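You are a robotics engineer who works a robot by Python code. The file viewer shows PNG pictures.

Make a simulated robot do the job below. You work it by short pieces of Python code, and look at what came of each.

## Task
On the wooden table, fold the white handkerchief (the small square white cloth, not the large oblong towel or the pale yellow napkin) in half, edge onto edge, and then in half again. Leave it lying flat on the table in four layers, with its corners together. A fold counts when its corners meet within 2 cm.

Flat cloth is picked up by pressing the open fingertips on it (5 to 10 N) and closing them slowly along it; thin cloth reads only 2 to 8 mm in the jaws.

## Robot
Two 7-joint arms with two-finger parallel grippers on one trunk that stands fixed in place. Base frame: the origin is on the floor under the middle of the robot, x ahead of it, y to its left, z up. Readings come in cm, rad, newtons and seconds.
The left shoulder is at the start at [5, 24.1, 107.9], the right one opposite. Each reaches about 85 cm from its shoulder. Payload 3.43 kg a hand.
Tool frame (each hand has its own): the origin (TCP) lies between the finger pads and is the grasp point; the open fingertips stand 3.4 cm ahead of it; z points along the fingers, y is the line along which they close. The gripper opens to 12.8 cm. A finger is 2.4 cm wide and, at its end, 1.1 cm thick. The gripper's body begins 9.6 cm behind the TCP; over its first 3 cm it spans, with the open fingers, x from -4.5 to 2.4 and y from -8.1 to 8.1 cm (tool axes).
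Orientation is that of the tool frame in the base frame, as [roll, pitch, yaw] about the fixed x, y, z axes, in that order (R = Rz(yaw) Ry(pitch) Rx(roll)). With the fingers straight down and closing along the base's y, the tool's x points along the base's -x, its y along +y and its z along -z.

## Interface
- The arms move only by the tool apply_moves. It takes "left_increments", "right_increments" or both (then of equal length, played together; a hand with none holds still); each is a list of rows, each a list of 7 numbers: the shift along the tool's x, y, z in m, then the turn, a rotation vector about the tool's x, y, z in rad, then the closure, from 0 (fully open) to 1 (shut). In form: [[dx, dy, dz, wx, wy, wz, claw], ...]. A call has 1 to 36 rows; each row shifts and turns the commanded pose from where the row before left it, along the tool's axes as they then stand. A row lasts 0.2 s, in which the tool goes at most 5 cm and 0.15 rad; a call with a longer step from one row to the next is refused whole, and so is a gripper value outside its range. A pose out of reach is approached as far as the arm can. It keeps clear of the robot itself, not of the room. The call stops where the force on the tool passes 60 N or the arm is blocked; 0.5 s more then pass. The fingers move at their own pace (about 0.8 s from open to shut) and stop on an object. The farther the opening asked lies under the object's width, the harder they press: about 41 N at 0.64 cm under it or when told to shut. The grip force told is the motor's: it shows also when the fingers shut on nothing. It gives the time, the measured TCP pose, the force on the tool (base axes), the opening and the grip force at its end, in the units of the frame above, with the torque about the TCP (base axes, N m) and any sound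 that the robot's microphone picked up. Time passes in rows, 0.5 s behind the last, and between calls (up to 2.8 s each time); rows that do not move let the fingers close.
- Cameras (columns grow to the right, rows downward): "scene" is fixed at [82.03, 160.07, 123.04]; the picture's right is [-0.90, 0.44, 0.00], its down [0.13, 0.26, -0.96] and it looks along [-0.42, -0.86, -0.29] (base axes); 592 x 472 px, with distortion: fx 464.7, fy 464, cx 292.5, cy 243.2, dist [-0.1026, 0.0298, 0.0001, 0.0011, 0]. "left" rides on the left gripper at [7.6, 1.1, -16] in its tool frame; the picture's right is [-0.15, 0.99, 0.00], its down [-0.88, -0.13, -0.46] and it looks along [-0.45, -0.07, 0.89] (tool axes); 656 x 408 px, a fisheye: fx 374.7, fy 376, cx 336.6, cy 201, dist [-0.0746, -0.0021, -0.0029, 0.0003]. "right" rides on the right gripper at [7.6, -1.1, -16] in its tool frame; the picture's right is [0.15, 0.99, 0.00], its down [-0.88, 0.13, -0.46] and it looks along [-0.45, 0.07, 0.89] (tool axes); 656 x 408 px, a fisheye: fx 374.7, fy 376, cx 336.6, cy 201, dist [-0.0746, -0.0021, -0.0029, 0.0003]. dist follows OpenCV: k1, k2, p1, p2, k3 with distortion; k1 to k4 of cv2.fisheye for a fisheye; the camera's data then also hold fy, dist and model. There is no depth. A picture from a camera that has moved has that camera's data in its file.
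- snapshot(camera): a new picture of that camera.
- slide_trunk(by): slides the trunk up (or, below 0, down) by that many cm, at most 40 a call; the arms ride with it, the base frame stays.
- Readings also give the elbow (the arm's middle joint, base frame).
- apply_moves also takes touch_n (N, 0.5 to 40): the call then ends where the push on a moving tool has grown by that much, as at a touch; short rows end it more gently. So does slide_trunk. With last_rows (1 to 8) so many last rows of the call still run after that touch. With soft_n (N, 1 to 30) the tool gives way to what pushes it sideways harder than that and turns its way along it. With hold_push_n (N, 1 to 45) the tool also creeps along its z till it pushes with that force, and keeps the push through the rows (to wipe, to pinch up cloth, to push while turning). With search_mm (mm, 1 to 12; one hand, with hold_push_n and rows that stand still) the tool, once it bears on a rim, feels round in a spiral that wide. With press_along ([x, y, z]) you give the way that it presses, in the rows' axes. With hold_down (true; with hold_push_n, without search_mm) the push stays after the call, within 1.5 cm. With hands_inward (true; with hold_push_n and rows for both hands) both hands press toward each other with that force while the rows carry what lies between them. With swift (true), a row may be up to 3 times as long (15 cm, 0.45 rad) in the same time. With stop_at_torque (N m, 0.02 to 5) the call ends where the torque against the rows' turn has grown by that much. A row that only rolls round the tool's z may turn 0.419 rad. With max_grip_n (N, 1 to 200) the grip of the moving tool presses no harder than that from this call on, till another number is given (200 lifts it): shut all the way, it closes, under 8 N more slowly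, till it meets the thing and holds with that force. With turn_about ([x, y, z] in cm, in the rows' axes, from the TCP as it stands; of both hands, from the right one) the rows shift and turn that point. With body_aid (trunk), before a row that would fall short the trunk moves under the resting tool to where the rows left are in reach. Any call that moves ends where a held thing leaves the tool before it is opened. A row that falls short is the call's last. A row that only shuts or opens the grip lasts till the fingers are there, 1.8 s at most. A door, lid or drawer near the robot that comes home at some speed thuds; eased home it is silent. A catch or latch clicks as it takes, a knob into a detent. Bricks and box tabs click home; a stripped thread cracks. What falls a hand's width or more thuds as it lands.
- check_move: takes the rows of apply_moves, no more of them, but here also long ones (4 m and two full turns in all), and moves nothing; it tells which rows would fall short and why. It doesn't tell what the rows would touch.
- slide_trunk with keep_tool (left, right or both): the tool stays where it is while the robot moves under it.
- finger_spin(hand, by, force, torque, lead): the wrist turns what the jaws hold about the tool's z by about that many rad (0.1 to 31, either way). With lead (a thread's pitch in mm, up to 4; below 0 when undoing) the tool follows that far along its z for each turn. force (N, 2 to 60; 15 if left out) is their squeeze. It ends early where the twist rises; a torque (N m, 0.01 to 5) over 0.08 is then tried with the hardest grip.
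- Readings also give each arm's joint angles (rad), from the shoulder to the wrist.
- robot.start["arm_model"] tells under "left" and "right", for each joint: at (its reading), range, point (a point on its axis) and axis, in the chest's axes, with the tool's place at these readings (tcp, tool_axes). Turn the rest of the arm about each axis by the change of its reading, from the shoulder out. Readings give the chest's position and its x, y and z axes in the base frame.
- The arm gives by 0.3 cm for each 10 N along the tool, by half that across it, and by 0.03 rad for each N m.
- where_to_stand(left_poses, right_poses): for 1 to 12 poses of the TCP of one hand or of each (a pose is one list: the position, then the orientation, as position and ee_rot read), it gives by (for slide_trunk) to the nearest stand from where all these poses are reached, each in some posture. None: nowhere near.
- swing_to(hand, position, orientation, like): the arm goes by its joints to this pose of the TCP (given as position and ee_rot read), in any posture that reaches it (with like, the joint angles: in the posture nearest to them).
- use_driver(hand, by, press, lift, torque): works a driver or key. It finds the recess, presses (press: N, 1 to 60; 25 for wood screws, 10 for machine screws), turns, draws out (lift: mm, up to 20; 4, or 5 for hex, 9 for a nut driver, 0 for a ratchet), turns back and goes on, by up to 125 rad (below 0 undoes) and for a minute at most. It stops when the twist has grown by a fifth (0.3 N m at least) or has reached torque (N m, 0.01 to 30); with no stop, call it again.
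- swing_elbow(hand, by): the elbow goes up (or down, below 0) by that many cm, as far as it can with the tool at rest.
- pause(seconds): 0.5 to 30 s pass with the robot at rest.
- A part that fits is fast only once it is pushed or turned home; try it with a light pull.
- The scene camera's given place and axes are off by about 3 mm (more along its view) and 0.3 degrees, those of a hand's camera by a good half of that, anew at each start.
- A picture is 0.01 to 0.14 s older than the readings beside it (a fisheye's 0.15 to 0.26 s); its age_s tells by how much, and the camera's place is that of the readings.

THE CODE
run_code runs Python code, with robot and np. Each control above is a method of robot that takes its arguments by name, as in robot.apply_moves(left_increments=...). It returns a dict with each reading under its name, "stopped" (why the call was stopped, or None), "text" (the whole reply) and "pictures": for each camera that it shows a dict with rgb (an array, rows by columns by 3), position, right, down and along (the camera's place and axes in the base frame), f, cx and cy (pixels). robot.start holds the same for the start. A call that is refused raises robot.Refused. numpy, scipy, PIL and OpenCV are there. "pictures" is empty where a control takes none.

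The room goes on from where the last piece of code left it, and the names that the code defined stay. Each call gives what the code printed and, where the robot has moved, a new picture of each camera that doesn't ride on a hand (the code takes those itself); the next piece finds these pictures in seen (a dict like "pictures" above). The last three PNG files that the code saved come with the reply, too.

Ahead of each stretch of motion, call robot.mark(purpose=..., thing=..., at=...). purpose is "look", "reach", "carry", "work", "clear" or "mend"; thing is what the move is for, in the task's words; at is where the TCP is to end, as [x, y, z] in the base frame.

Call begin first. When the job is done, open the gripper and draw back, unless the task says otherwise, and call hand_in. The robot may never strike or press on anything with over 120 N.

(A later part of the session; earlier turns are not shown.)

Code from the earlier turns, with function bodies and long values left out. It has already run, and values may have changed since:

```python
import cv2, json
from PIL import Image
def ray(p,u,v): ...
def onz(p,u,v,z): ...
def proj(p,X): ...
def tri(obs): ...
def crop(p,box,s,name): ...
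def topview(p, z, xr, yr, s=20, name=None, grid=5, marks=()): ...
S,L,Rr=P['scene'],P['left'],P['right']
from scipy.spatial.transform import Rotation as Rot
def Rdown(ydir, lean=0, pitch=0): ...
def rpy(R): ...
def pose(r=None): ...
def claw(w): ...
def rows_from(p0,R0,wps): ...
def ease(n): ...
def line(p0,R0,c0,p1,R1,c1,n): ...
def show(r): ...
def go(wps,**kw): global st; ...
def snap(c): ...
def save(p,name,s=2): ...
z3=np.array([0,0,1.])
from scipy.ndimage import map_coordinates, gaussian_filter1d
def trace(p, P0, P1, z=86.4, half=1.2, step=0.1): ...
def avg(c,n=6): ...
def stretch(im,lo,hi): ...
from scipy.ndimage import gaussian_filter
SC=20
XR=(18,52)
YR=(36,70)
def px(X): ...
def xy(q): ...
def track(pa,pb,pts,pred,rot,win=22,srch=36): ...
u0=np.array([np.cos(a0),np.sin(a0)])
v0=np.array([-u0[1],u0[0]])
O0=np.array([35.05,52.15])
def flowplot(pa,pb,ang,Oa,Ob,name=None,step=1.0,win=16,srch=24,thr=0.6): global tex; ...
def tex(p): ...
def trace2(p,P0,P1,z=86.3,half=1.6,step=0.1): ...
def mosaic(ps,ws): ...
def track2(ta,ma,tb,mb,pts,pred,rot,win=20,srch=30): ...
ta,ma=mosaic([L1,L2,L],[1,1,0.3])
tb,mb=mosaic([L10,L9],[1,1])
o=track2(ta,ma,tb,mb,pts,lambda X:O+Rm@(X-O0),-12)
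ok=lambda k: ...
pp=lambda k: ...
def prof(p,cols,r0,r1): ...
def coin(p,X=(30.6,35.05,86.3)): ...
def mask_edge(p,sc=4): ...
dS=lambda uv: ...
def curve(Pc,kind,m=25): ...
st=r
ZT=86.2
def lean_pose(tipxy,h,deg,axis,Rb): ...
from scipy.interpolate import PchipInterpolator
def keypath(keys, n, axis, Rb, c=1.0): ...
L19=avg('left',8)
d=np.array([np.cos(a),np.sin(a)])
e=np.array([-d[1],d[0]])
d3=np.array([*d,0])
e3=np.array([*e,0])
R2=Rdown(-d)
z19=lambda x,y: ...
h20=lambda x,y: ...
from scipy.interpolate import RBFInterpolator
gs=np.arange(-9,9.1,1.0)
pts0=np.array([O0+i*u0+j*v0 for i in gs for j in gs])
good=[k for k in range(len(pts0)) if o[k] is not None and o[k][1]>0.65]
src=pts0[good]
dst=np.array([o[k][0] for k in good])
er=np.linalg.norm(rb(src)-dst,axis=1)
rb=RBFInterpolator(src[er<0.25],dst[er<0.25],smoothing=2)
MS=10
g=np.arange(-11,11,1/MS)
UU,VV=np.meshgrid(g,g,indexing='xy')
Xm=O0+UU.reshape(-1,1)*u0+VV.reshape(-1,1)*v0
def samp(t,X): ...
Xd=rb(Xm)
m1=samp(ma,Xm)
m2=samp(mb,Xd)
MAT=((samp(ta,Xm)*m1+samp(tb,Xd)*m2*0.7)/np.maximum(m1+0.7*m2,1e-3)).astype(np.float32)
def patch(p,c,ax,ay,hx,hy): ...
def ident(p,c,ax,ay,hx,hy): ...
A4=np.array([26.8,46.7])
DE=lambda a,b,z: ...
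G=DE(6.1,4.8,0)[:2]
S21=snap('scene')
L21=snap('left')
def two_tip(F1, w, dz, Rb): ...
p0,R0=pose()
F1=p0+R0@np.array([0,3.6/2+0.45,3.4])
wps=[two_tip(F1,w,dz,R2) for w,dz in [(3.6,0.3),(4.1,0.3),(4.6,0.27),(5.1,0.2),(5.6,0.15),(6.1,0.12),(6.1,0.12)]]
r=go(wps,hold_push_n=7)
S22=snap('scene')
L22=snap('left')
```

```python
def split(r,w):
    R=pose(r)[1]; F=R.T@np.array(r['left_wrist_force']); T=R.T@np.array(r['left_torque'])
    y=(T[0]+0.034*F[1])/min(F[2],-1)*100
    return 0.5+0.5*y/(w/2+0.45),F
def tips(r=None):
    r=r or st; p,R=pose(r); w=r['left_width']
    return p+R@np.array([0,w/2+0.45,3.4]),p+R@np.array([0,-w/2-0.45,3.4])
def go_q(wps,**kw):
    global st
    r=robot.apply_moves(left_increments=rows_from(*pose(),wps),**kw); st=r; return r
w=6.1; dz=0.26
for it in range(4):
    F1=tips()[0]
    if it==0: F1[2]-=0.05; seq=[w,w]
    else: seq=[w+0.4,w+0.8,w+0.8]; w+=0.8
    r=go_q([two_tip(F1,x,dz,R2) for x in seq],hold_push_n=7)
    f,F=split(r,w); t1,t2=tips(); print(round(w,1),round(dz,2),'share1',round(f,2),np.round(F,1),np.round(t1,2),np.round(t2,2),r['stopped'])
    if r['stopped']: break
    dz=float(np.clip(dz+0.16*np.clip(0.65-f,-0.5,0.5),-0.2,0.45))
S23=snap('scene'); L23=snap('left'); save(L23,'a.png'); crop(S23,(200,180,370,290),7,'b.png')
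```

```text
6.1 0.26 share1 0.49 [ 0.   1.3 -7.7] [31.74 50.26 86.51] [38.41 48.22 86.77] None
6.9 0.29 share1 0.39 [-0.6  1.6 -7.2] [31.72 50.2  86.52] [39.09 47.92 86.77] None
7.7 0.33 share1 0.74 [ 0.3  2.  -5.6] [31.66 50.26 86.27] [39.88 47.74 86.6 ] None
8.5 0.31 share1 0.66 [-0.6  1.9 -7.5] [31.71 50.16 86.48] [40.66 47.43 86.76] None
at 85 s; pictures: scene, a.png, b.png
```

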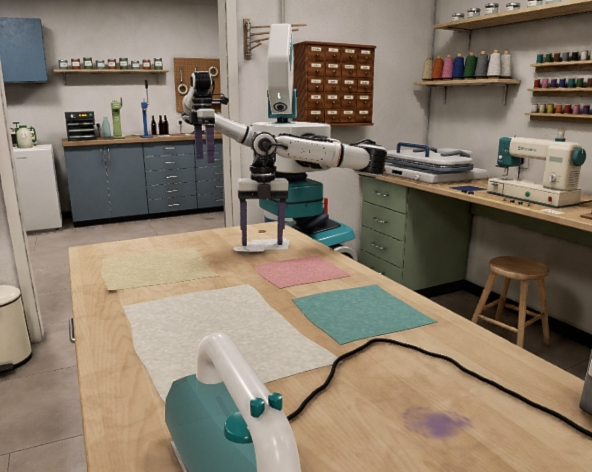

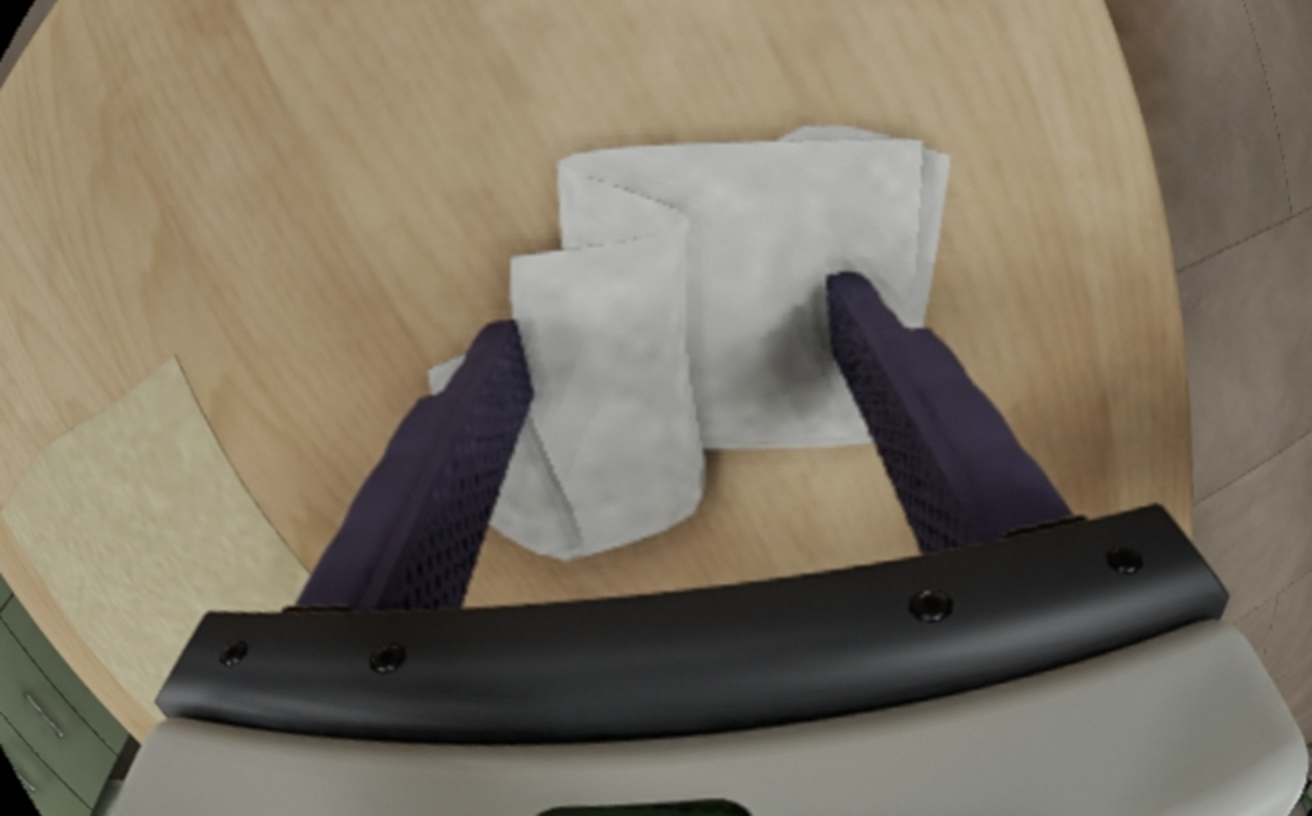

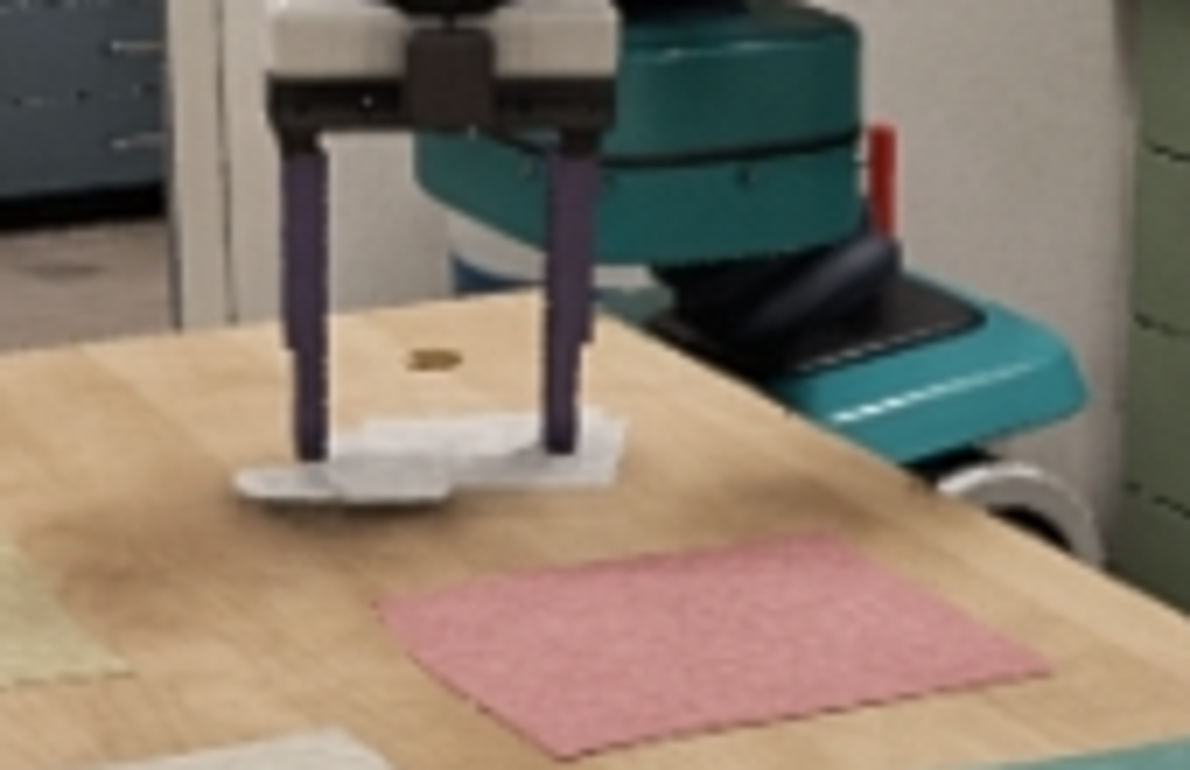

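```python
topview(L23,86.5,(18,52),(34,68),s=28,name='a.png')
print('stool',onz(S,518,266,60),onz(S,518,266,45),'stool foot',onz(S,520,347,0),'bench',onz(S,360,172,88),onz(S,590,228,88))
p0,R0=pose()
for yaw in (-17,0):
  for lean in (55,70,85):
    for yy in (42,48):
        dd=np.array([np.cos(np.radians(yaw)),np.sin(np.radians(yaw))]); ee=np.array([-dd[1],dd[0],0]); Rb=Rdown(-dd)
        pg,Rg=lean_pose((19.4,yy),0.2,lean,-ee,Rb)
        pm,Rm_=lean_pose((15,yy),8,lean/2,-ee,Rb)
        pu,Ru=lean_pose((27,yy),22,0,-ee,Rb)
        wps=[(p0+3*z3,R0,0.5),(pm,Rm_,0.5),(pg-4*Rg[:,2],Rg,0.6),(pg,Rg,0.6),(pu,Ru,1)]
        print(yaw,lean,yy,np.round(Rg[:,2],2),robot.check_move(left_increments=rows_from(p0,R0,wps))['text'][:330].replace('\n',' | '))
```

```text
stool [-80.53071247  41.75958592  60.        ] [-119.21108505   13.60831354   45.        ] stool foot [-123.35449731   19.60383828    0.        ] bench [-63.08172769 -51.06687937  88.        ] [-59.55352071  80.66482369  88.        ]
-17 55 42 [ 0.78 -0.24 -0.57] left hand would fall short: row 3, 4, 5 (row 3: joint 2, 6 at its end (1 is at the shoulder); short by 6.2 cm and 0.454 rad; another posture of the arm reaches the last pose; with body_aid the robot looks for a place from which the rows are in reach)
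-17 55 48 [ 0.78 -0.24 -0.57] left hand would fall short: row 3, 4, 5 (row 3: joint 2, 6 at its end (1 is at the shoulder); short by 5.5 cm and 0.401 rad; another posture of the arm reaches the last pose; with body_aid the robot looks for a place from which the rows are in reach)
-17 70 42 [ 0.9  -0.27 -0.34] left hand would fall short: row 2, 3, 4, 5 (row 2: joint 2, 6 at its end (1 is at the shoulder); short by 1.6 cm and 0.035 rad; another posture of the arm reaches the last pose; with body_aid the robot looks for a place from which the rows are in reach)
-17 70 48 [ 0.9  -0.27 -0.34] left hand would fall short: row 2, 3, 4, 5 (row 2: joint 2, 6 at its end (1 is at the shoulder); short by 0.3 cm and 0.0 rad; another posture of the arm reaches the last pose; with body_aid the robot looks for a place from which the rows are in reach)
-17 85 42 [ 0.95 -0.29 -0.09] left hand would fall short: row 2, 3, 4, 5 (row 2: joint 2, 6 at its end (1 is at the shoulder); short by 3.8 cm and 0.105 rad; another posture of the arm reaches the last pose; with body_aid the robot looks for a place from which the rows are in reach)
-17 85 48 [ 0.95 -0.29 -0.09] left hand would fall short: row 2, 3, 4, 5 (row 2: joint 2, 6 at its end (1 is at the shoulder); short by 2.4 cm and 0.07 rad; another posture of the arm reaches the last pose; with body_aid the robot looks for a place from which the rows are in reach)
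0 55 42 [ 0.82  0.   -0.57] left hand would fall short: row 2, 3, 4, 5 (row 2: joint 2, 4 at its end (1 is at the shoulder); short by 4.6 cm and 0.105 rad; another posture of the arm reaches the last pose; with body_aid the robot looks for a place from which the rows are in reach)
0 55 48 [ 0.82  0.   -0.57] left hand would fall short: row 3, 4, 5 (row 3: joint 2, 6 at its end (1 is at the shoulder); short by 6.1 cm and 0.454 rad; another posture of the arm reaches the last pose; with body_aid the robot looks for a place from which the rows are in reach)
0 70 42 [ 0.94  0.   -0.34] left hand would fall short: row 2, 3, 4, 5 (row 2: joint 2, 4 at its end (1 is at the shoulder); short by 6.1 cm and 0.157 rad; another posture of the arm reaches the last pose; with body_aid the robot looks for a place from which the rows are in reach)
0 70 48 [ 0.94  0.   -0.34] left hand would fall short: row 2, 3, 4, 5 (row 2: joint 2, 6 at its end (1 is at the shoulder); short by 1.5 cm and 0.035 rad; another posture of the arm reaches the last pose; with body_aid the robot looks for a place from which the rows are in reach)
0 85 42 [ 1.    0.   -0.09] left hand would fall short: row 2, 3, 4, 5 (row 2: joint 2, 4 at its end (1 is at the shoulder); short by 7.3 cm and 0.227 rad; another posture of the arm reaches the last pose; with body_aid the robot looks for a place from which the rows are in reach)
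0 85 48 [ 1.    0.   -0.09] left hand would fall short: row 2, 3, 4, 5 (row 2: joint 2, 6 at its end (1 is at the shoulder); short by 3.7 cm and 0.122 rad; another posture of the arm reaches the last pose; with body_aid the robot looks for a place from which the rows are in reach)
at 85 s; pictures: scene, a.png
```

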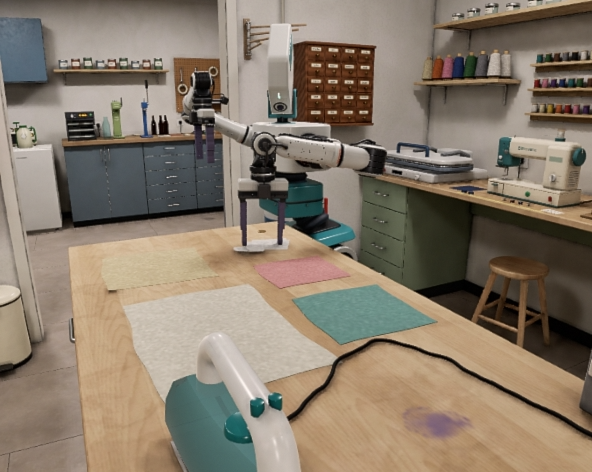

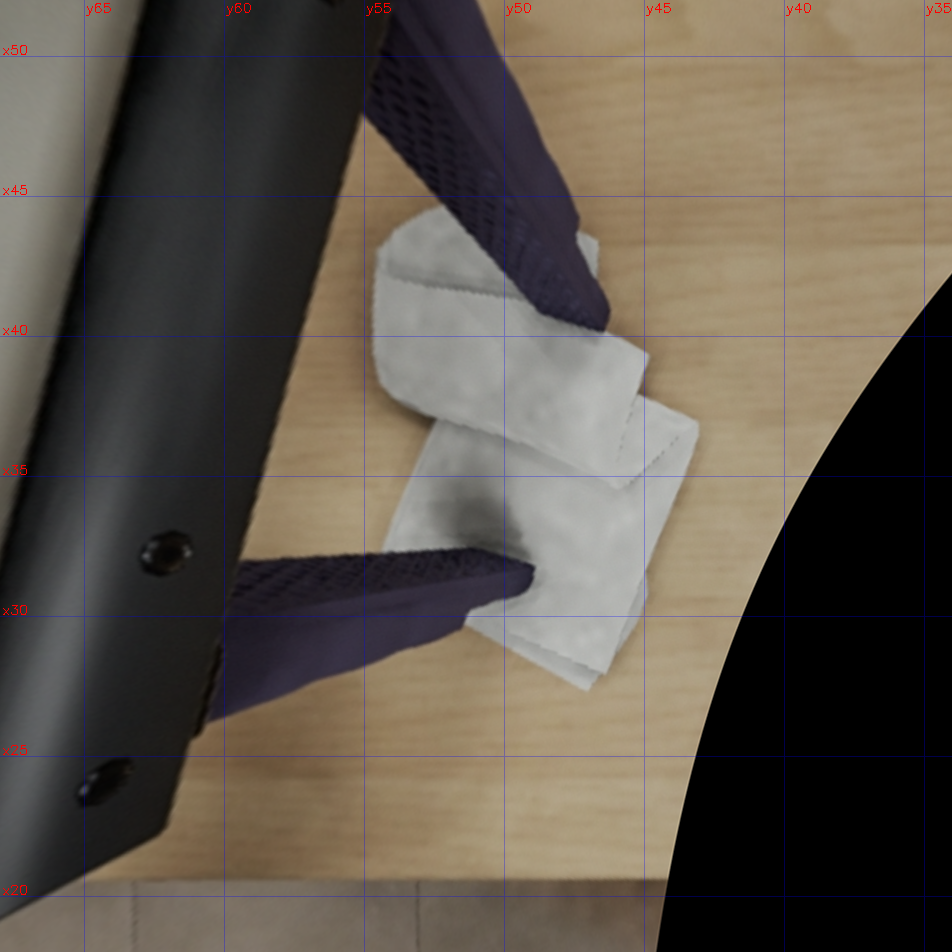

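```python
AM=robot.start['arm_model']
def make_arm(side):
    m=AM[side]; at=np.array(m['at']); pt=np.array(m['point']); ax=np.array(m['axis']); ax/=np.linalg.norm(ax,axis=1)[:,None]
    tcp=np.array(m['tcp']); TA=np.array(m['tool_axes']).T; rg=np.array(m['range'])
    def fk(q,full=False):
        R=np.eye(3); t=np.zeros(3); Ps=[];As=[]
        for i in range(7):
            Ps.append(R@pt[i]+t); As.append(R@ax[i])
            Ri=Rot.from_rotvec(ax[i]*(q[i]-at[i])).as_matrix(); t=t+R@(pt[i]-Ri@pt[i]); R=R@Ri
        return (R@tcp+t,R@TA,np.array(Ps),np.array(As)) if full else (R@tcp+t,R@TA)
    def ik(p,R,cz,q0,n=60):
        q=np.array(q0,float); p=np.array(p)-[0,0,cz]
        for it in range(n):
            pp,RR,Ps,As=fk(q,True); er=np.r_[(p-pp)/25,Rot.from_matrix(R@RR.T).as_rotvec()]
            J=np.vstack([np.cross(As,pp-Ps).T/25,As.T])
            mar=np.minimum(q-rg[:,0],rg[:,1]-q); gq=np.where(q-rg[:,0]<rg[:,1]-q,1,-1)*np.clip(0.45-mar,0,1)*0.3
            Jp=J.T@np.linalg.inv(J@J.T+1e-3*np.eye(6)); dq=Jp@er+(np.eye(7)-Jp@J)@gq*(it<n-8)
            q=np.clip(q+dq/max(1,np.abs(dq).max()/0.4),rg[:,0],rg[:,1])
        return q,np.linalg.norm(er),np.minimum(q-rg[:,0],rg[:,1]-q).min()
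    return fk,ik,rg
fkL,ikL,rgL=make_arm('left'); fkR,ikR,rgR=make_arm('right')
qn=np.array(st['left_joint angles']); print(fkL(qn)[0]+st['chest position'],st['left_position'])
def ikpath(wps,cz,q,ik=ikL,p0=None,R0=None):
    if p0 is None: p0,R0=pose()
    worst=(0,9)
    for p,R,_ in wps:
        for pp,RR,_ in line(p0,R0,0,p,R,0,4):
            q,er,mg=ik(pp,RR,cz,q,n=18); worst=(max(worst[0],er),min(worst[1],mg))
        p0,R0=np.array(p),R
    return worst,q
p0,R0=pose()
for cz in (93,100,107.7,115,122):
  for yaw in (-40,-20,0):
    s=''
    for lean in (50,70):
        yy=48; dd=np.array([np.cos(np.radians(yaw)),np.sin(np.radians(yaw))]); ee=np.array([-dd[1],dd[0],0]); Rb=Rdown(-dd)
        pg,Rg=lean_pose((19.4,yy),0.2,lean,-ee,Rb); pm,Rm_=lean_pose((18,yy),6,lean/2,-ee,Rb)
        q0=ikL(p0,R0,cz,qn)[0]
        (er,mg),q=ikpath([(pm,Rm_,0),(pg-3*Rg[:,2],Rg,0),(pg,Rg,0)],cz,q0)
        s+=f' | lean {lean} err {er:.3f} marg {mg:.2f} {np.round(q,1)}'
    print(cz,yaw,s)
```

```text
[36.02127452 48.87698074 89.94253177] [36.08, 48.82, 90.02]
93 -40  | lean 50 err 0.340 marg 0.00 [ 1.8  2.4 -1.2  1.9  2.4 -1.7  0.6] | lean 70 err 0.230 marg 0.00 [ 2.1  2.5 -1.4  1.8  2.5 -1.7  0.5]
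93 -20  | lean 50 err 0.330 marg 0.00 [ 2.1  2.5 -1.1  2.1  2.2 -1.7  1. ] | lean 70 err 0.210 marg 0.00 [ 2.6  2.6 -1.2  2.1  2.1 -1.9  1. ]
93 0  | lean 50 err 0.336 marg 0.00 [ 2.3  2.6 -1.1  2.4  2.  -1.8  1.5] | lean 70 err 0.216 marg 0.00 [ 2.9  2.6 -1.1  2.4  1.9 -2.   1.3]
100 -40  | lean 50 err 0.000 marg 0.04 [ 1.9  2.5 -1.4  2.   2.3 -1.6  0.4] | lean 70 err 0.070 marg 0.00 [ 1.9  2.6 -1.6  1.8  2.5 -1.6  0.2]
100 -20  | lean 50 err 0.123 marg 0.00 [ 2.4  2.6 -1.3  2.2  2.  -1.8  0.9] | lean 70 err 0.359 marg 0.00 [ 2.8  2.6 -1.3  2.1  2.  -2.   0.9]
100 0  | lean 50 err 0.206 marg 0.00 [ 2.7  2.6 -1.2  2.4  1.8 -2.   1.3] | lean 70 err 0.550 marg 0.00 [ 3.   2.6 -1.1  2.4  1.8 -2.   1.1]
107.7 -40  | lean 50 err 0.039 marg 0.00 [ 1.7  2.6 -1.7  2.   2.3 -1.3  0.1] | lean 70 err 0.073 marg 0.00 [ 1.8  2.6 -1.9  1.7  2.6 -1.4 -0.2]
107.7 -20  | lean 50 err 0.418 marg 0.00 [ 2.3  2.6 -1.6  2.2  1.9 -1.6  0.7] | lean 70 err 0.713 marg 0.00 [ 2.6  2.6 -1.5  2.1  1.9 -1.8  0.5]
107.7 0  | lean 50 err 0.673 marg 0.00 [ 2.9  2.6 -1.3  2.5  1.6 -2.   1. ] | lean 70 err 0.993 marg 0.00 [ 3.   2.6 -1.2  2.5  1.7 -2.   0.8]
115 -40  | lean 50 err 0.000 marg 0.02 [ 1.4  2.5 -1.9  1.9  2.5 -1.1 -0.2] | lean 70 err 0.000 marg 0.01 [ 1.8  2.5 -2.1  1.6  2.6 -1.4 -0.3]
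115 -20  | lean 50 err 0.263 marg 0.00 [ 1.3  2.6 -2.   2.1  2.7 -0.7 -0.2] | lean 70 err 0.284 marg 0.00 [ 1.6  2.6 -2.2  1.9  2.9 -0.9 -0.5]
115 0  | lean 50 err 0.531 marg 0.00 [ 1.2  2.6 -2.1  2.4  2.8 -0.3 -0.2] | lean 70 err 0.693 marg 0.00 [ 1.6  2.6 -2.4  2.1  2.9 -0.6 -0.7]
122 -40  | lean 50 err 0.000 marg 0.14 [ 1.6  2.4 -2.2  1.8  2.5 -1.  -0.3] | lean 70 err 0.000 marg 0.06 [ 2.   2.5 -2.3  1.4  2.5 -1.4 -0.5]
122 -20  | lean 50 err 0.041 marg 0.00 [ 1.5  2.5 -2.2  2.   2.6 -0.6 -0.2] | lean 70 err 0.105 marg 0.00 [ 1.8  2.6 -2.4  1.7  2.9 -0.9 -0.6]
122 0  | lean 50 err 0.269 marg 0.00 [ 1.4  2.6 -2.3  2.2  2.6 -0.2 -0.2] | lean 70 err 0.558 marg 0.00 [ 1.7  2.6 -2.5  2.   2.9 -0.6 -0.8]
at 85 s; pictures: none, as the robot has not moved
```

```python
def edge_pose(tipxy,h,yaw,lean,flip=False):
    dd=np.array([np.cos(np.radians(yaw)),np.sin(np.radians(yaw))]); ee=np.array([-dd[1],dd[0],0]); Rb=Rdown(dd if flip else -dd)
    return lean_pose(tipxy,h,lean,-ee,Rb)
rng=np.random.default_rng(0)
for cz in (95,107.7,122):
  for yaw in (-55,-40,-20,0,30):
    s=''
    for lean in (55,75):
        pg,Rg=edge_pose((19.4,50),0.2,yaw,lean); sols=[]
        for k in range(10):
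            q0=rgL[:,0]+rng.random(7)*(rgL[:,1]-rgL[:,0]) if k else np.array([1.6,2.4,-2.2,1.8,2.5,-1,-0.3])
            q,er,mg=ikL(pg,Rg,cz,q0,n=50)
            if er<0.003: sols.append((mg,q))
        sols.sort(key=lambda x:-x[0])
        if sols: mg,q=sols[0]; s+=f' | {lean}: m {mg:.2f} {np.round(q,1)} elb {np.round(fkL(q,True)[2][3]+[0,0,cz]).astype(int)}'
        else: s+=f' | {lean}: none'
    print(cz,yaw,s)
```

```text
95 -55  | 55: m 0.23 [ 1.6  2.3 -1.4  1.6  2.5 -1.8  0.2] elb [-15  48  94] | 75: m 0.14 [ 2.   2.3 -1.6  1.5  2.6 -1.9  0.2] elb [-13  48  87]
95 -40  | 55: m 0.14 [2.7 0.6 1.4 1.8 0.9 1.9 1.8] elb [ 15  42 118] | 75: m 0.19 [-0.8  0.6  1.6  1.7  2.4 -1.8  0.5] elb [-13  44  79]
95 -20  | 55: m 0.21 [2.7 0.5 1.3 2.1 1.1 1.8 1.9] elb [ 15  40 120] | 75: m 0.37 [-0.8  0.4  1.8  2.   2.2 -1.6  0.7] elb [-15  37  75]
95 0  | 55: m 0.19 [ 2.7  0.4  1.2  2.3 -1.9 -1.7 -1.2] elb [ 17  37 121] | 75: m 0.21 [-0.6  0.2  1.9  2.3 -1.1  1.6 -2.2] elb [-12  32  70]
95 30  | 55: none | 75: none
107.7 -55  | 55: m 0.33 [ 2.6  0.9  1.7  1.6 -2.3 -1.7 -1.5] elb [ 15  49 123] | 75: m 0.24 [ 2.   2.3 -2.   1.4  2.6 -1.8 -0.3] elb [-13  48 100]
107.7 -40  | 55: m 0.34 [2.6 0.8 1.6 1.8 1.  1.7 1.6] elb [ 15  48 124] | 75: m 0.42 [ 0.7  2.1 -2.   1.6  0.5  1.5  2.1] elb [ -6  51 119]
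107.7 -20  | 55: m 0.37 [ 2.6  0.8  1.5  2.1 -1.9 -1.6 -1.5] elb [ 16  48 125] | 75: m 0.42 [ 0.3  2.1 -2.   1.9 -2.2 -1.5 -1.4] elb [  0  51 122]
107.7 0  | 55: m 0.18 [-0.7  0.1  1.7  2.3 -1.5  1.6 -2.3] elb [-15  29  84] | 75: m 0.33 [ 0.2  2.1 -2.1  2.2  1.3  1.6  1.5] elb [  1  51 122]
107.7 30  | 55: none | 75: none
122 -55  | 55: m 0.42 [ 2.2  1.2  2.1  1.4 -2.2 -1.5 -1.5] elb [ 14  53 127] | 75: m 0.26 [-0.9  0.9  0.6  1.  -0.6  1.7  2.5] elb [ -8  49 109]
122 -40  | 55: m 0.42 [2.  1.1 2.1 1.6 1.2 1.6 1.5] elb [ 16  53 126] | 75: m 0.35 [ 0.4  1.6 -2.1  1.3 -2.3 -1.7 -1.4] elb [  4  55 121]
122 -20  | 55: m 0.45 [ 2.5  1.2  1.8  1.9 -1.8 -1.4 -1.7] elb [ 11  54 129] | 75: m 0.42 [-0.6  0.1  1.3  1.6  2.  -1.6 -0.1] elb [-13  30  97]
122 0  | 55: m 0.41 [2.1 1.2 2.1 2.1 1.8 1.6 1.4] elb [ 15  53 126] | 75: m 0.33 [ 0.2  1.6 -2.1  1.8 -1.6 -1.7 -1.8] elb [  4  55 121]
122 30  | 55: m 0.10 [-0.3  1.8 -1.5  2.4 -1.  -1.5 -2. ] elb [  7  55 127] | 75: m 0.20 [ 2.3  1.7  2.2  2.2 -1.2 -1.8 -2.1] elb [  1  55 117]
at 85 s; pictures: none, as the robot has not moved
```

```python
F1=tips()[0]; M0=np.array([30.0,50.5]); M1=np.array([17.0,49.6]); wps=[]
n_=18
for s in ease(n_):
    rot=np.radians(10*s); Rz=Rot.from_euler('z',rot).as_matrix()
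    M=M0+(M1-M0)*s; f=M+Rz[:2,:2]@(F1[:2]-M0)
    wps.append(two_tip([f[0],f[1],F1[2]],8.5-1.2*min(1,s*5),0.26,Rz@R2))
print(robot.check_move(left_increments=rows_from(*pose(),wps))['text'])
robot.mark(purpose='mend',thing='white handkerchief',at=[round(float(x),1) for x in wps[-1][0]])
r=go(wps[:10],hold_push_n=5)
L24=snap('left'); save(L24,'a.png'); topview(L24,86.5,(10,44),(34,68),s=24,name='b.png'); print(split(r,7.3),tips())
```

```text
every row is in reach
stopped None; clock 87.2; left_position [28.55, 48.9, 89.89]; left_ee_rot [-3.104, -0.004, -1.771]; left_wrist_force [1.7, 0.0, 7.3]; left_torque [0.01, 0.04, 0.01]; left_width 7.28; left_grip_force 0.0; left_joint angles [1.093, 1.901, -1.009, 2.075, 1.758, -1.553, 1.59]; left_elbow [-1.87, 53.87, 112.39]; chest position [-0.06, -0.04, 107.77]; 
(np.float64(0.6805362925923334), array([-0.30887457, -1.93927763, -7.23351911])) (array([24.6669328 , 49.67346536, 86.33871284]), array([32.67812691, 48.04907193, 86.64614586]))
at 87 s; pictures: scene, a.png, b.png
```

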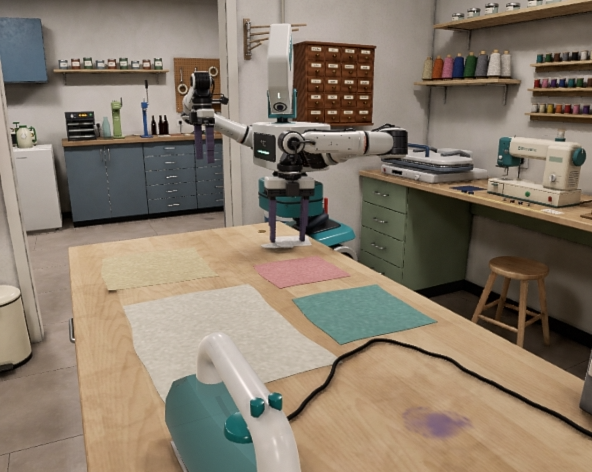

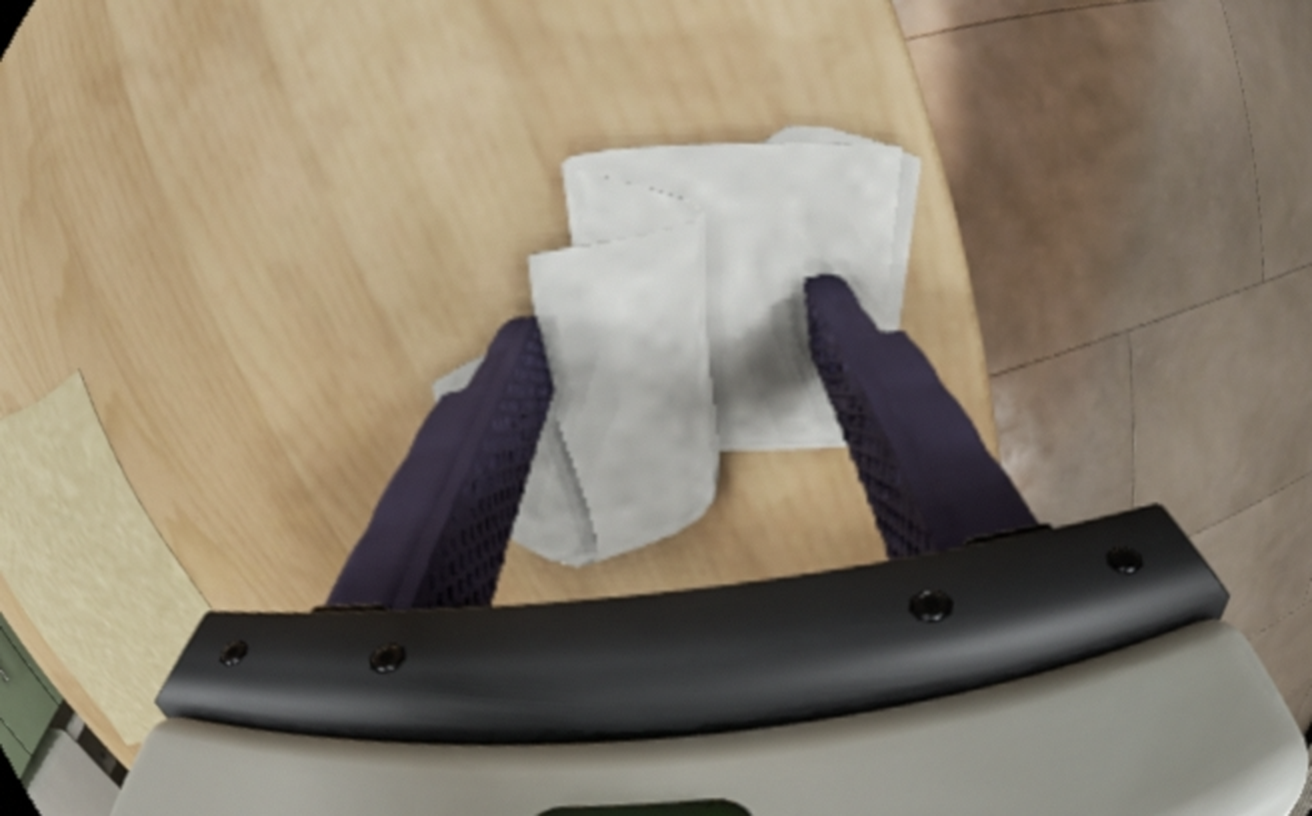

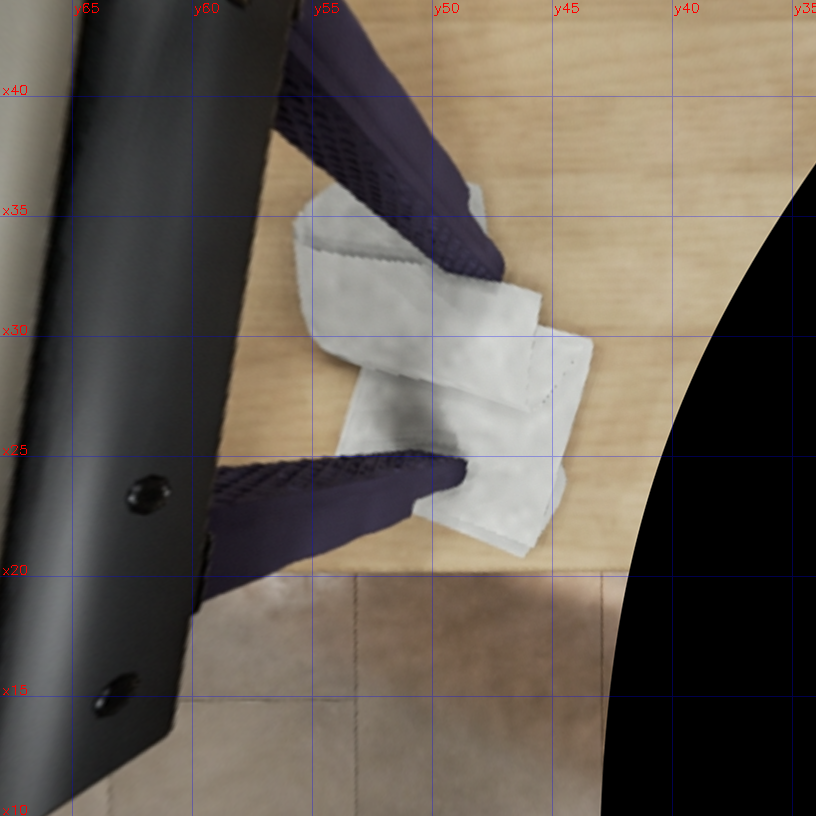

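```python
p0,R0=pose(); w_=st['left_width']
M0=np.array([22.7,50.4]); M1=np.array([17.0,50.0]); wps=[]
for s in ease(8):
    Rz=Rot.from_euler('z',np.radians(7*s)).as_matrix(); M=M0+(M1-M0)*s
    wps.append((np.array([*(M+Rz[:2,:2]@(p0[:2]-M0)),p0[2]]),Rz@R0,claw(7.3)))
r=go(wps,hold_push_n=5)
L25=snap('left'); topview(L25,86.5,(8,42),(34,68),s=24,name='a.png')
p0,R0=pose()
robot.mark(purpose='clear',thing='white handkerchief',at=[round(float(x),1) for x in p0+np.array([-1,0.5,6])])
r=go(line(p0,R0,claw(7.3),p0+np.array([-1,0.5,6]),R0,claw(7.3),5))
S26=snap('scene'); L26=avg('left',3); topview(L26,86.5,(8,42),(34,68),s=24,name='b.png'); crop(S26,(230,190,400,290),7,'c.png')
```

```text
stopped None; clock 89.5; left_position [22.97, 49.5, 89.8]; left_ee_rot [-3.109, 0.0, -1.647]; left_wrist_force [0.9, 0.3, 3.8]; left_torque [0.01, -0.08, -0.03]; left_width 7.28; left_grip_force 0.4; left_joint angles [1.119, 2.121, -1.091, 2.206, 1.806, -1.47, 1.627]; left_elbow [-7.69, 51.61, 114.91]; chest position [-0.05, -0.02, 107.77]; 
stopped None; clock 90.9; left_position [21.87, 49.9, 95.67]; left_ee_rot [-3.109, 0.0, -1.647]; left_wrist_force [0.0, -0.4, 1.0]; left_torque [0.01, -0.02, -0.01]; left_width 7.25; left_grip_force 0.1; left_joint angles [1.134, 2.155, -0.909, 2.149, 1.927, -1.641, 1.585]; left_elbow [-8.68, 50.93, 115.47]; chest position [-0.05, 0.01, 107.77];
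at 91 s; pictures: scene, a.png, b.png, c.png
```

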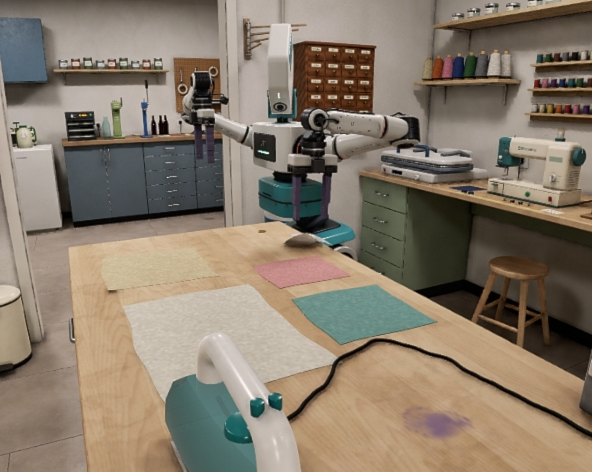

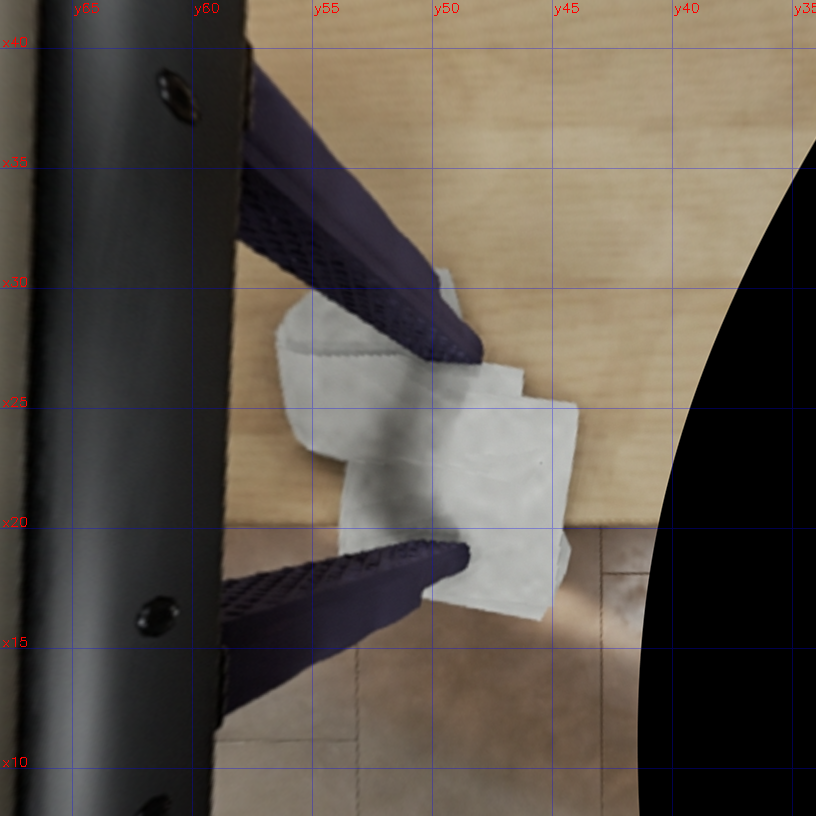

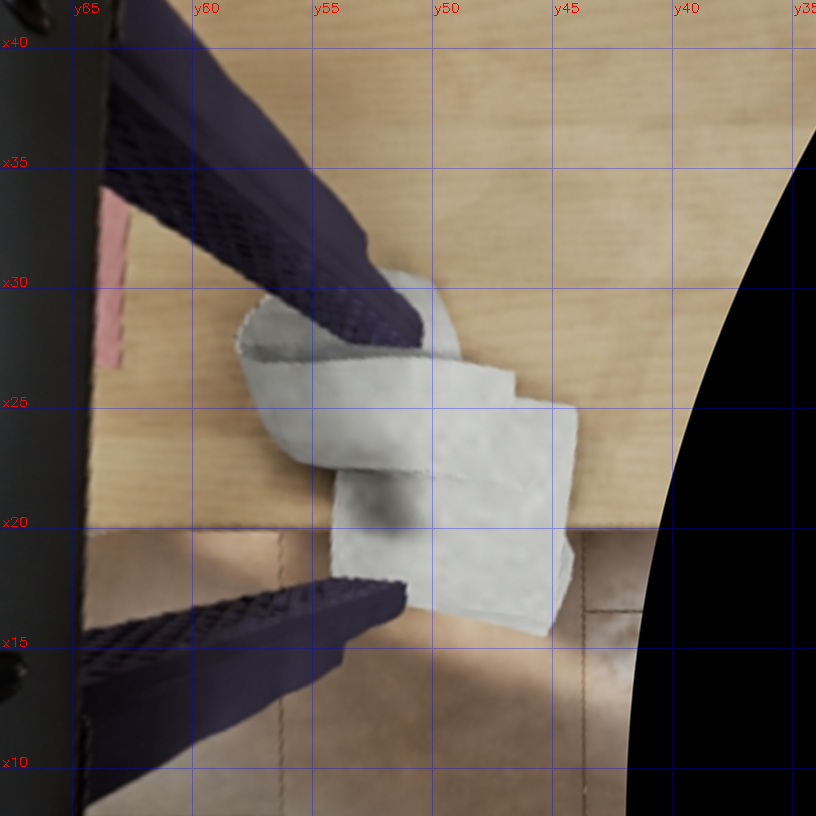

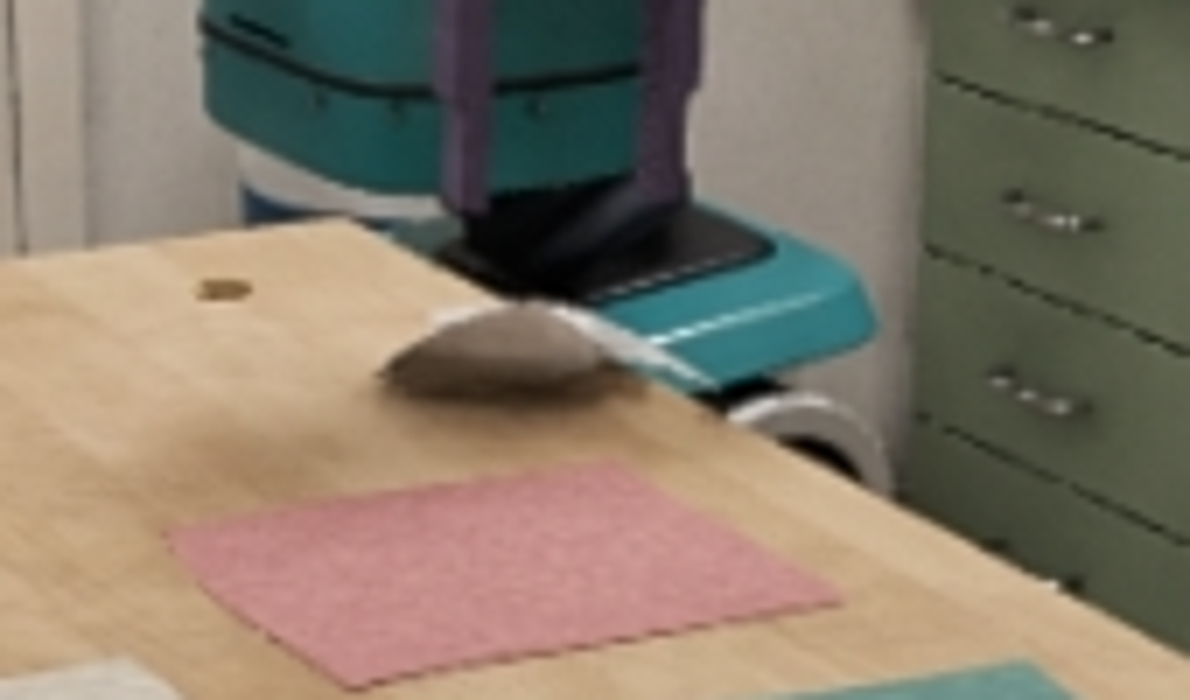

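```python
L26b=lambda x,y:proj(L26,[42-y/24,68-x/24,86.5])[0]
print('fold corner',tri([(L26,*L26b(333,590)),(S26,230+720/7-.5,190+390/7-.5)]))
qn=np.array(st['left_joint angles']); cz=st['chest position'][2]
pg,Rg=edge_pose((19.1,49.4),-0.3,-10,76); pre=pg-5.5*Rg[:,2]
cands=[]
for k in range(40):
    q0=np.array([0.4,2.1,-2.0,2.0,1.2,1.5,1.6])+rng.normal(size=7)*0.4
    q,er,mg=ikL(pre,Rg,cz,np.clip(q0,rgL[:,0],rgL[:,1]),n=50)
    if er<0.003 and mg>0.15: cands.append((np.abs(q-qn).sum(),mg,q))
cands.sort(key=lambda x:x[0])
def sweep(q0,q1,w=6):
    for s in np.linspace(0,1,11):
        p,R,Ps,_=fkL(q0+(q1-q0)*s,True); p=p+[0,0,cz]
        print(' ',round(s,1),'tips',np.round(p+R@[0,w/2,3.4],1),np.round(p+R@[0,-w/2,3.4],1),'elb',np.round(Ps[3]+[0,0,cz]),'wr',np.round(Ps[5]+[0,0,cz]))
for c_ in cands[:3]+cands[-1:]: print(round(c_[0],2),round(c_[1],2),np.round(c_[2],2))
print(qn); sweep(qn,cands[0][2])
```

```text
fold corner (array([17.48905185, 54.41498462, 85.6737499 ]), [0.16, 0.16])
6.57 0.24 [ 0.39  2.15 -2.32  1.94  1.02  1.64  1.59]
6.6 0.25 [ 0.36  2.14 -2.32  1.94  1.03  1.66  1.58]
6.6 0.25 [ 0.36  2.14 -2.32  1.94  1.03  1.66  1.58]
6.73 0.27 [ 0.29  2.11 -2.29  1.94  1.06  1.7   1.55]
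[ 1.134  2.155 -0.909  2.149  1.927 -1.641  1.585]
  0.0 tips [19.  50.1 92.3] [25.  49.7 92.6] elb [ -9.  51. 116.] wr [ 21.  50. 119.]
  0.1 tips [23.8 52.  87.5] [29.7 51.8 88.6] elb [ -8.  51. 116.] wr [ 22.  52. 115.]
  0.2 tips [27.3 54.2 83.1] [32.9 54.3 85. ] elb [ -8.  51. 117.] wr [ 22.  53. 110.]
  0.3 tips [29.3 56.6 79.3] [34.6 56.7 81.9] elb [ -7.  51. 118.] wr [ 20.  55. 105.]
  0.4 tips [29.9 58.4 76.4] [34.9 58.4 79.7] elb [ -6.  51. 118.] wr [ 17.  56. 100.]
  0.5 tips [29.2 59.5 74.4] [33.8 59.1 78.4] elb [ -6.  51. 119.] wr [14. 56. 97.]
  0.6 tips [27.5 59.4 73.6] [31.5 58.8 78.1] elb [ -5.  51. 119.] wr [ 9. 57. 94.]
  0.7 tips [24.8 58.2 74.1] [28.2 57.3 78.9] elb [ -4.  51. 120.] wr [ 4. 57. 92.]
  0.8 tips [21.3 56.  75.9] [24.1 55.1 81.2] elb [ -4.  51. 121.] wr [-1. 56. 91.]
  0.9 tips [17.3 53.2 79.3] [19.4 52.6 84.9] elb [ -3.  51. 121.] wr [-7. 56. 92.]
  1.0 tips [13.1 50.5 84.3] [14.6 50.2 90.1] elb [ -2.  51. 122.] wr [-12.  55.  94.]
at 91 s; pictures: none, as the robot has not moved
```

```python
def selfmotion(p,R,cz,q,step=0.12,n=40):
    # walk the arm's null space both ways from q
    out=[q]
    for sg in (1,-1):
        qq=q.copy(); prev=None
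        for k in range(n):
            pp,RR,Ps,As=fkL(qq,True); J=np.vstack([np.cross(As,pp-Ps).T/25,As.T]); nv=np.linalg.svd(J)[2][-1]
            nv=nv*sg*np.sign(nv[np.abs(nv).argmax()]) if prev is None else nv*np.sign(nv@prev)
            prev=nv; qq=qq+step*nv
            for _ in range(3):
                pp,RR,Ps,As=fkL(qq,True); er=np.r_[(p-[0,0,cz]-pp)/25,Rot.from_matrix(R@RR.T).as_rotvec()]
                qq=qq+np.linalg.pinv(np.vstack([np.cross(As,pp-Ps).T/25,As.T]),1e-3)@er
            if np.minimum(qq-rgL[:,0],rgL[:,1]-qq).min()<0.02: break
            out.append(qq.copy())
    return out
def margin(q): return np.minimum(q-rgL[:,0],rgL[:,1]-q).min()
def plan(wps,q0,cz,maxstep=0.5):
    layer=[(0,q0,[q0])]
    for p,R,_ in wps:
        C_=[]
        for c_,q,_h in sorted(layer,key=lambda x:x[0])[::max(1,len(layer)//4)]:
            qq,er,mg=ikL(p,R,cz,q,n=14)
            if er<0.005 and all(np.abs(qq-x).max()>0.15 for x in C_): C_+=selfmotion(p,R,cz,qq)
        new=[]
        for qq in C_:
            b=min(layer,key=lambda l:l[0]+((qq-l[1])**2).sum()); dq=qq-b[1]
            new.append((b[0]+(dq**2).sum()+2*max(0,0.25-margin(qq))**2*5,qq,b[2]+[qq]))
        if not new: print('dead end'); break
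        layer=new
    return min(layer,key=lambda l:l[0])
p0,R0=pose(); t0=p0+3.4*R0[:,2]; tp=pre+3.4*Rg[:,2]
def edge_path(keys,n):
    K=np.array(keys,float); f=PchipInterpolator(K[:,0],K[:,1:])
    return [(*edge_pose(q[:2],q[2],q[3],q[4]),float(np.clip(q[5],0,1))) for q in f(K[0,0]+(K[-1,0]-K[0,0])*ease(n))]
keys=[(0,t0[0],t0[1],t0[2]-ZT,-4.4,-2,claw(7.3)),(0.45,15.5,51,7,-14,36,claw(6.5)),(0.8,12.8,50.6,3,-12,66,claw(6)),(1,tp[0],tp[1],tp[2]-ZT,-10,76,claw(6))]
wps=edge_path(keys,16)
print(robot.check_move(left_increments=rows_from(p0,R0,wps))['text'])
c_,q,h=plan(wps,qn,cz)
for q in h: print(np.round(q,2),round(margin(q),2),np.round(fkL(q,True)[2][3]+[0,0,cz]))
```

```text
left hand would fall short: row 8, 9, 10, 11, 12, 13, 14, 15, 16 (row 8: joint 2, 6 at its end (1 is at the shoulder); short by 0.8 cm and 0.07 rad; another posture of the arm reaches the last pose; with body_aid the robot looks for a place from which the rows are in reach)
dead end
[ 1.13  2.15 -0.91  2.15  1.93 -1.64  1.58] 0.36 [ -9.  51. 116.]
[ 1.19  2.14 -0.93  2.15  1.91 -1.69  1.57] 0.32 [ -9.  51. 115.]
[ 1.38  2.18 -1.04  2.18  1.89 -1.72  1.51] 0.29 [-11.  50. 112.]
[ 1.52  2.26 -1.11  2.2   1.88 -1.72  1.42] 0.29 [-13.  49. 110.]
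[ 1.68  2.34 -1.17  2.22  1.88 -1.74  1.32] 0.23 [-15.  48. 106.]
[ 1.88  2.41 -1.23  2.22  1.87 -1.8   1.22] 0.15 [-16.  46. 102.]
[ 2.07  2.48 -1.26  2.2   1.86 -1.88  1.14] 0.08 [-16.  45.  97.]
at 91 s; pictures: scene
```

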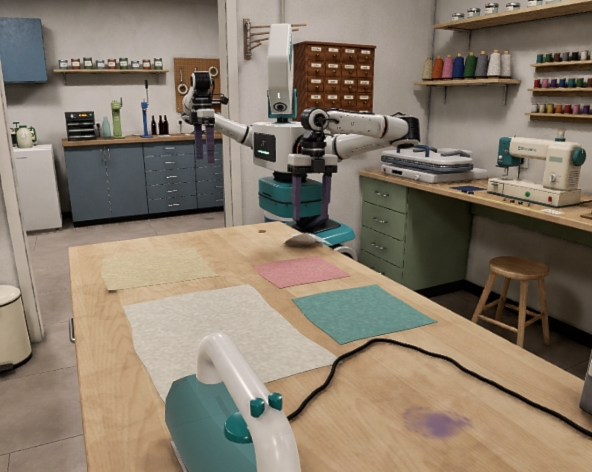

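```python
p0,R0=pose()
for ym,yw,hm in [(56,-30,7),(58,-45,7),(62,-30,7),(60,-60,7),(55,-50,5)]:
    keys=[(0,t0[0],t0[1],t0[2]-ZT,-4.4,-2,claw(7.3)),(0.4,16,ym,hm,yw,33,claw(6.5)),(0.75,12.5,(ym+50.5)/2,3,yw*0.8,64,claw(6)),(1,tp[0],tp[1],tp[2]-ZT,-20,76,claw(6))]
    wps=edge_path(keys,18)
    print(ym,yw,robot.check_move(left_increments=rows_from(p0,R0,wps))['text'][:200])
    c_,q,h=plan(wps,qn,cz)
    print(len(h),round(c_,2),round(min(margin(q) for q in h),2))
    if len(h)==19:
        for q in h[::3]: print('  ',np.round(q,2),round(margin(q),2),np.round(fkL(q,True)[2][3]+[0,0,cz]))
```

```text
56 -30 left hand would fall short: row 11, 12, 13, 14, 15, 16, 17, 18 (row 11: joint 2, 6 at its end (1 is at the shoulder); short by 1.9 cm and 0.122 rad; another posture of the arm reaches the last pose; w
dead end
10 0.98 0.06
58 -45 left hand would fall short: row 14, 15, 16, 17, 18 (row 14: joint 2, 5 at its end (1 is at the shoulder); short by 1.2 cm and 0.07 rad; another posture of the arm reaches the last pose; with body_aid 
dead end
13 1.77 0.0
62 -30 left hand would fall short: row 12, 13, 14, 15, 16, 17, 18 (row 12: joint 2, 6 at its end (1 is at the shoulder); short by 1.6 cm and 0.07 rad; another posture of the arm reaches the last pose; with b
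dead end
11 0.78 0.09
60 -60 left hand would fall short: row 16, 17, 18 (row 16: joint 2, 5 at its end (1 is at the shoulder); short by 1.2 cm and 0.105 rad; another posture of the arm reaches the last pose; with body_aid the rob
dead end
15 1.23 0.08
55 -50 left hand would fall short: row 14, 15, 16, 17, 18 (row 14: joint 2, 5 at its end (1 is at the shoulder); short by 0.6 cm and 0.052 rad; another posture of the arm reaches the last pose; with body_aid
dead end
13 1.82 0.05
at 91 s; pictures: scene
```

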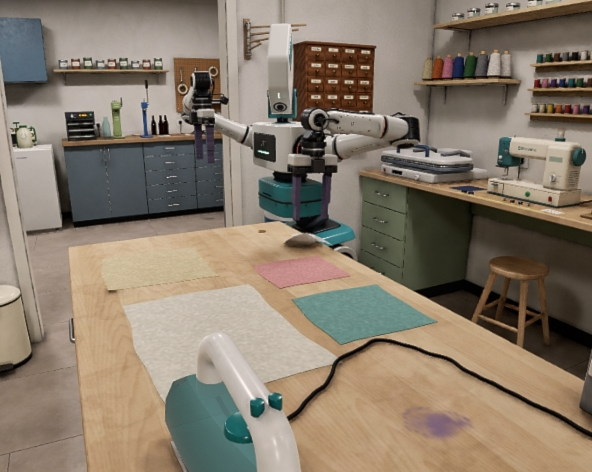

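```python
p0,R0=pose()
def cloth_pose(g,yawdeg,flipdeg,Rct):
    # g: fingertip point; the cloth's axis a is turned down by flipdeg about its cross axis b
    Rc=Rot.from_euler('z',yawdeg,degrees=True).as_matrix()@Rot.from_euler('y',flipdeg,degrees=True).as_matrix()
    R=Rc@Rct; return np.array(g)-3.4*R[:,2],R
for yw,ln in [(-42,65),(-45,72),(-50,72),(-55,75)]:
    pg,Rg=edge_pose((18.5,49.0),-0.3,yw,ln); tp=pg-2.5*Rg[:,2]
    keys=[(0,t0[0],t0[1],t0[2]-ZT,-4.4,-2,claw(7.3)),(0.45,16,54,6.5,yw+5,35,claw(6.5)),(0.8,13.5,55,2.8,yw,ln-6,claw(6)),(1,tp[0],tp[1],tp[2]-ZT,yw,ln,claw(6))]
    wps=edge_path(keys,17)+[(pg,Rg,claw(6))]
    print(yw,ln,robot.check_move(left_increments=rows_from(p0,R0,wps))['text'][:200])
    c_,q,h=plan(wps,qn,cz); print(len(h),round(c_,2),round(min(margin(q) for q in h),2),np.round(h[-1],2))
```

```text
-42 65 every row is in reach
19 4.02 0.05 [ 1.53  2.49 -1.91  1.72  2.73 -1.36 -0.31]
-45 72 every row is in reach
19 2.67 0.09 [ 1.72  2.46 -1.98  1.6   2.7  -1.51 -0.31]
-50 72 every row is in reach
19 1.48 0.15 [ 1.78  2.41 -1.98  1.54  2.66 -1.6  -0.29]
-55 75 every row is in reach
19 2.04 0.11 [ 1.84  2.34 -2.03  1.43  2.67 -1.71 -0.33]
at 91 s; pictures: scene
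```

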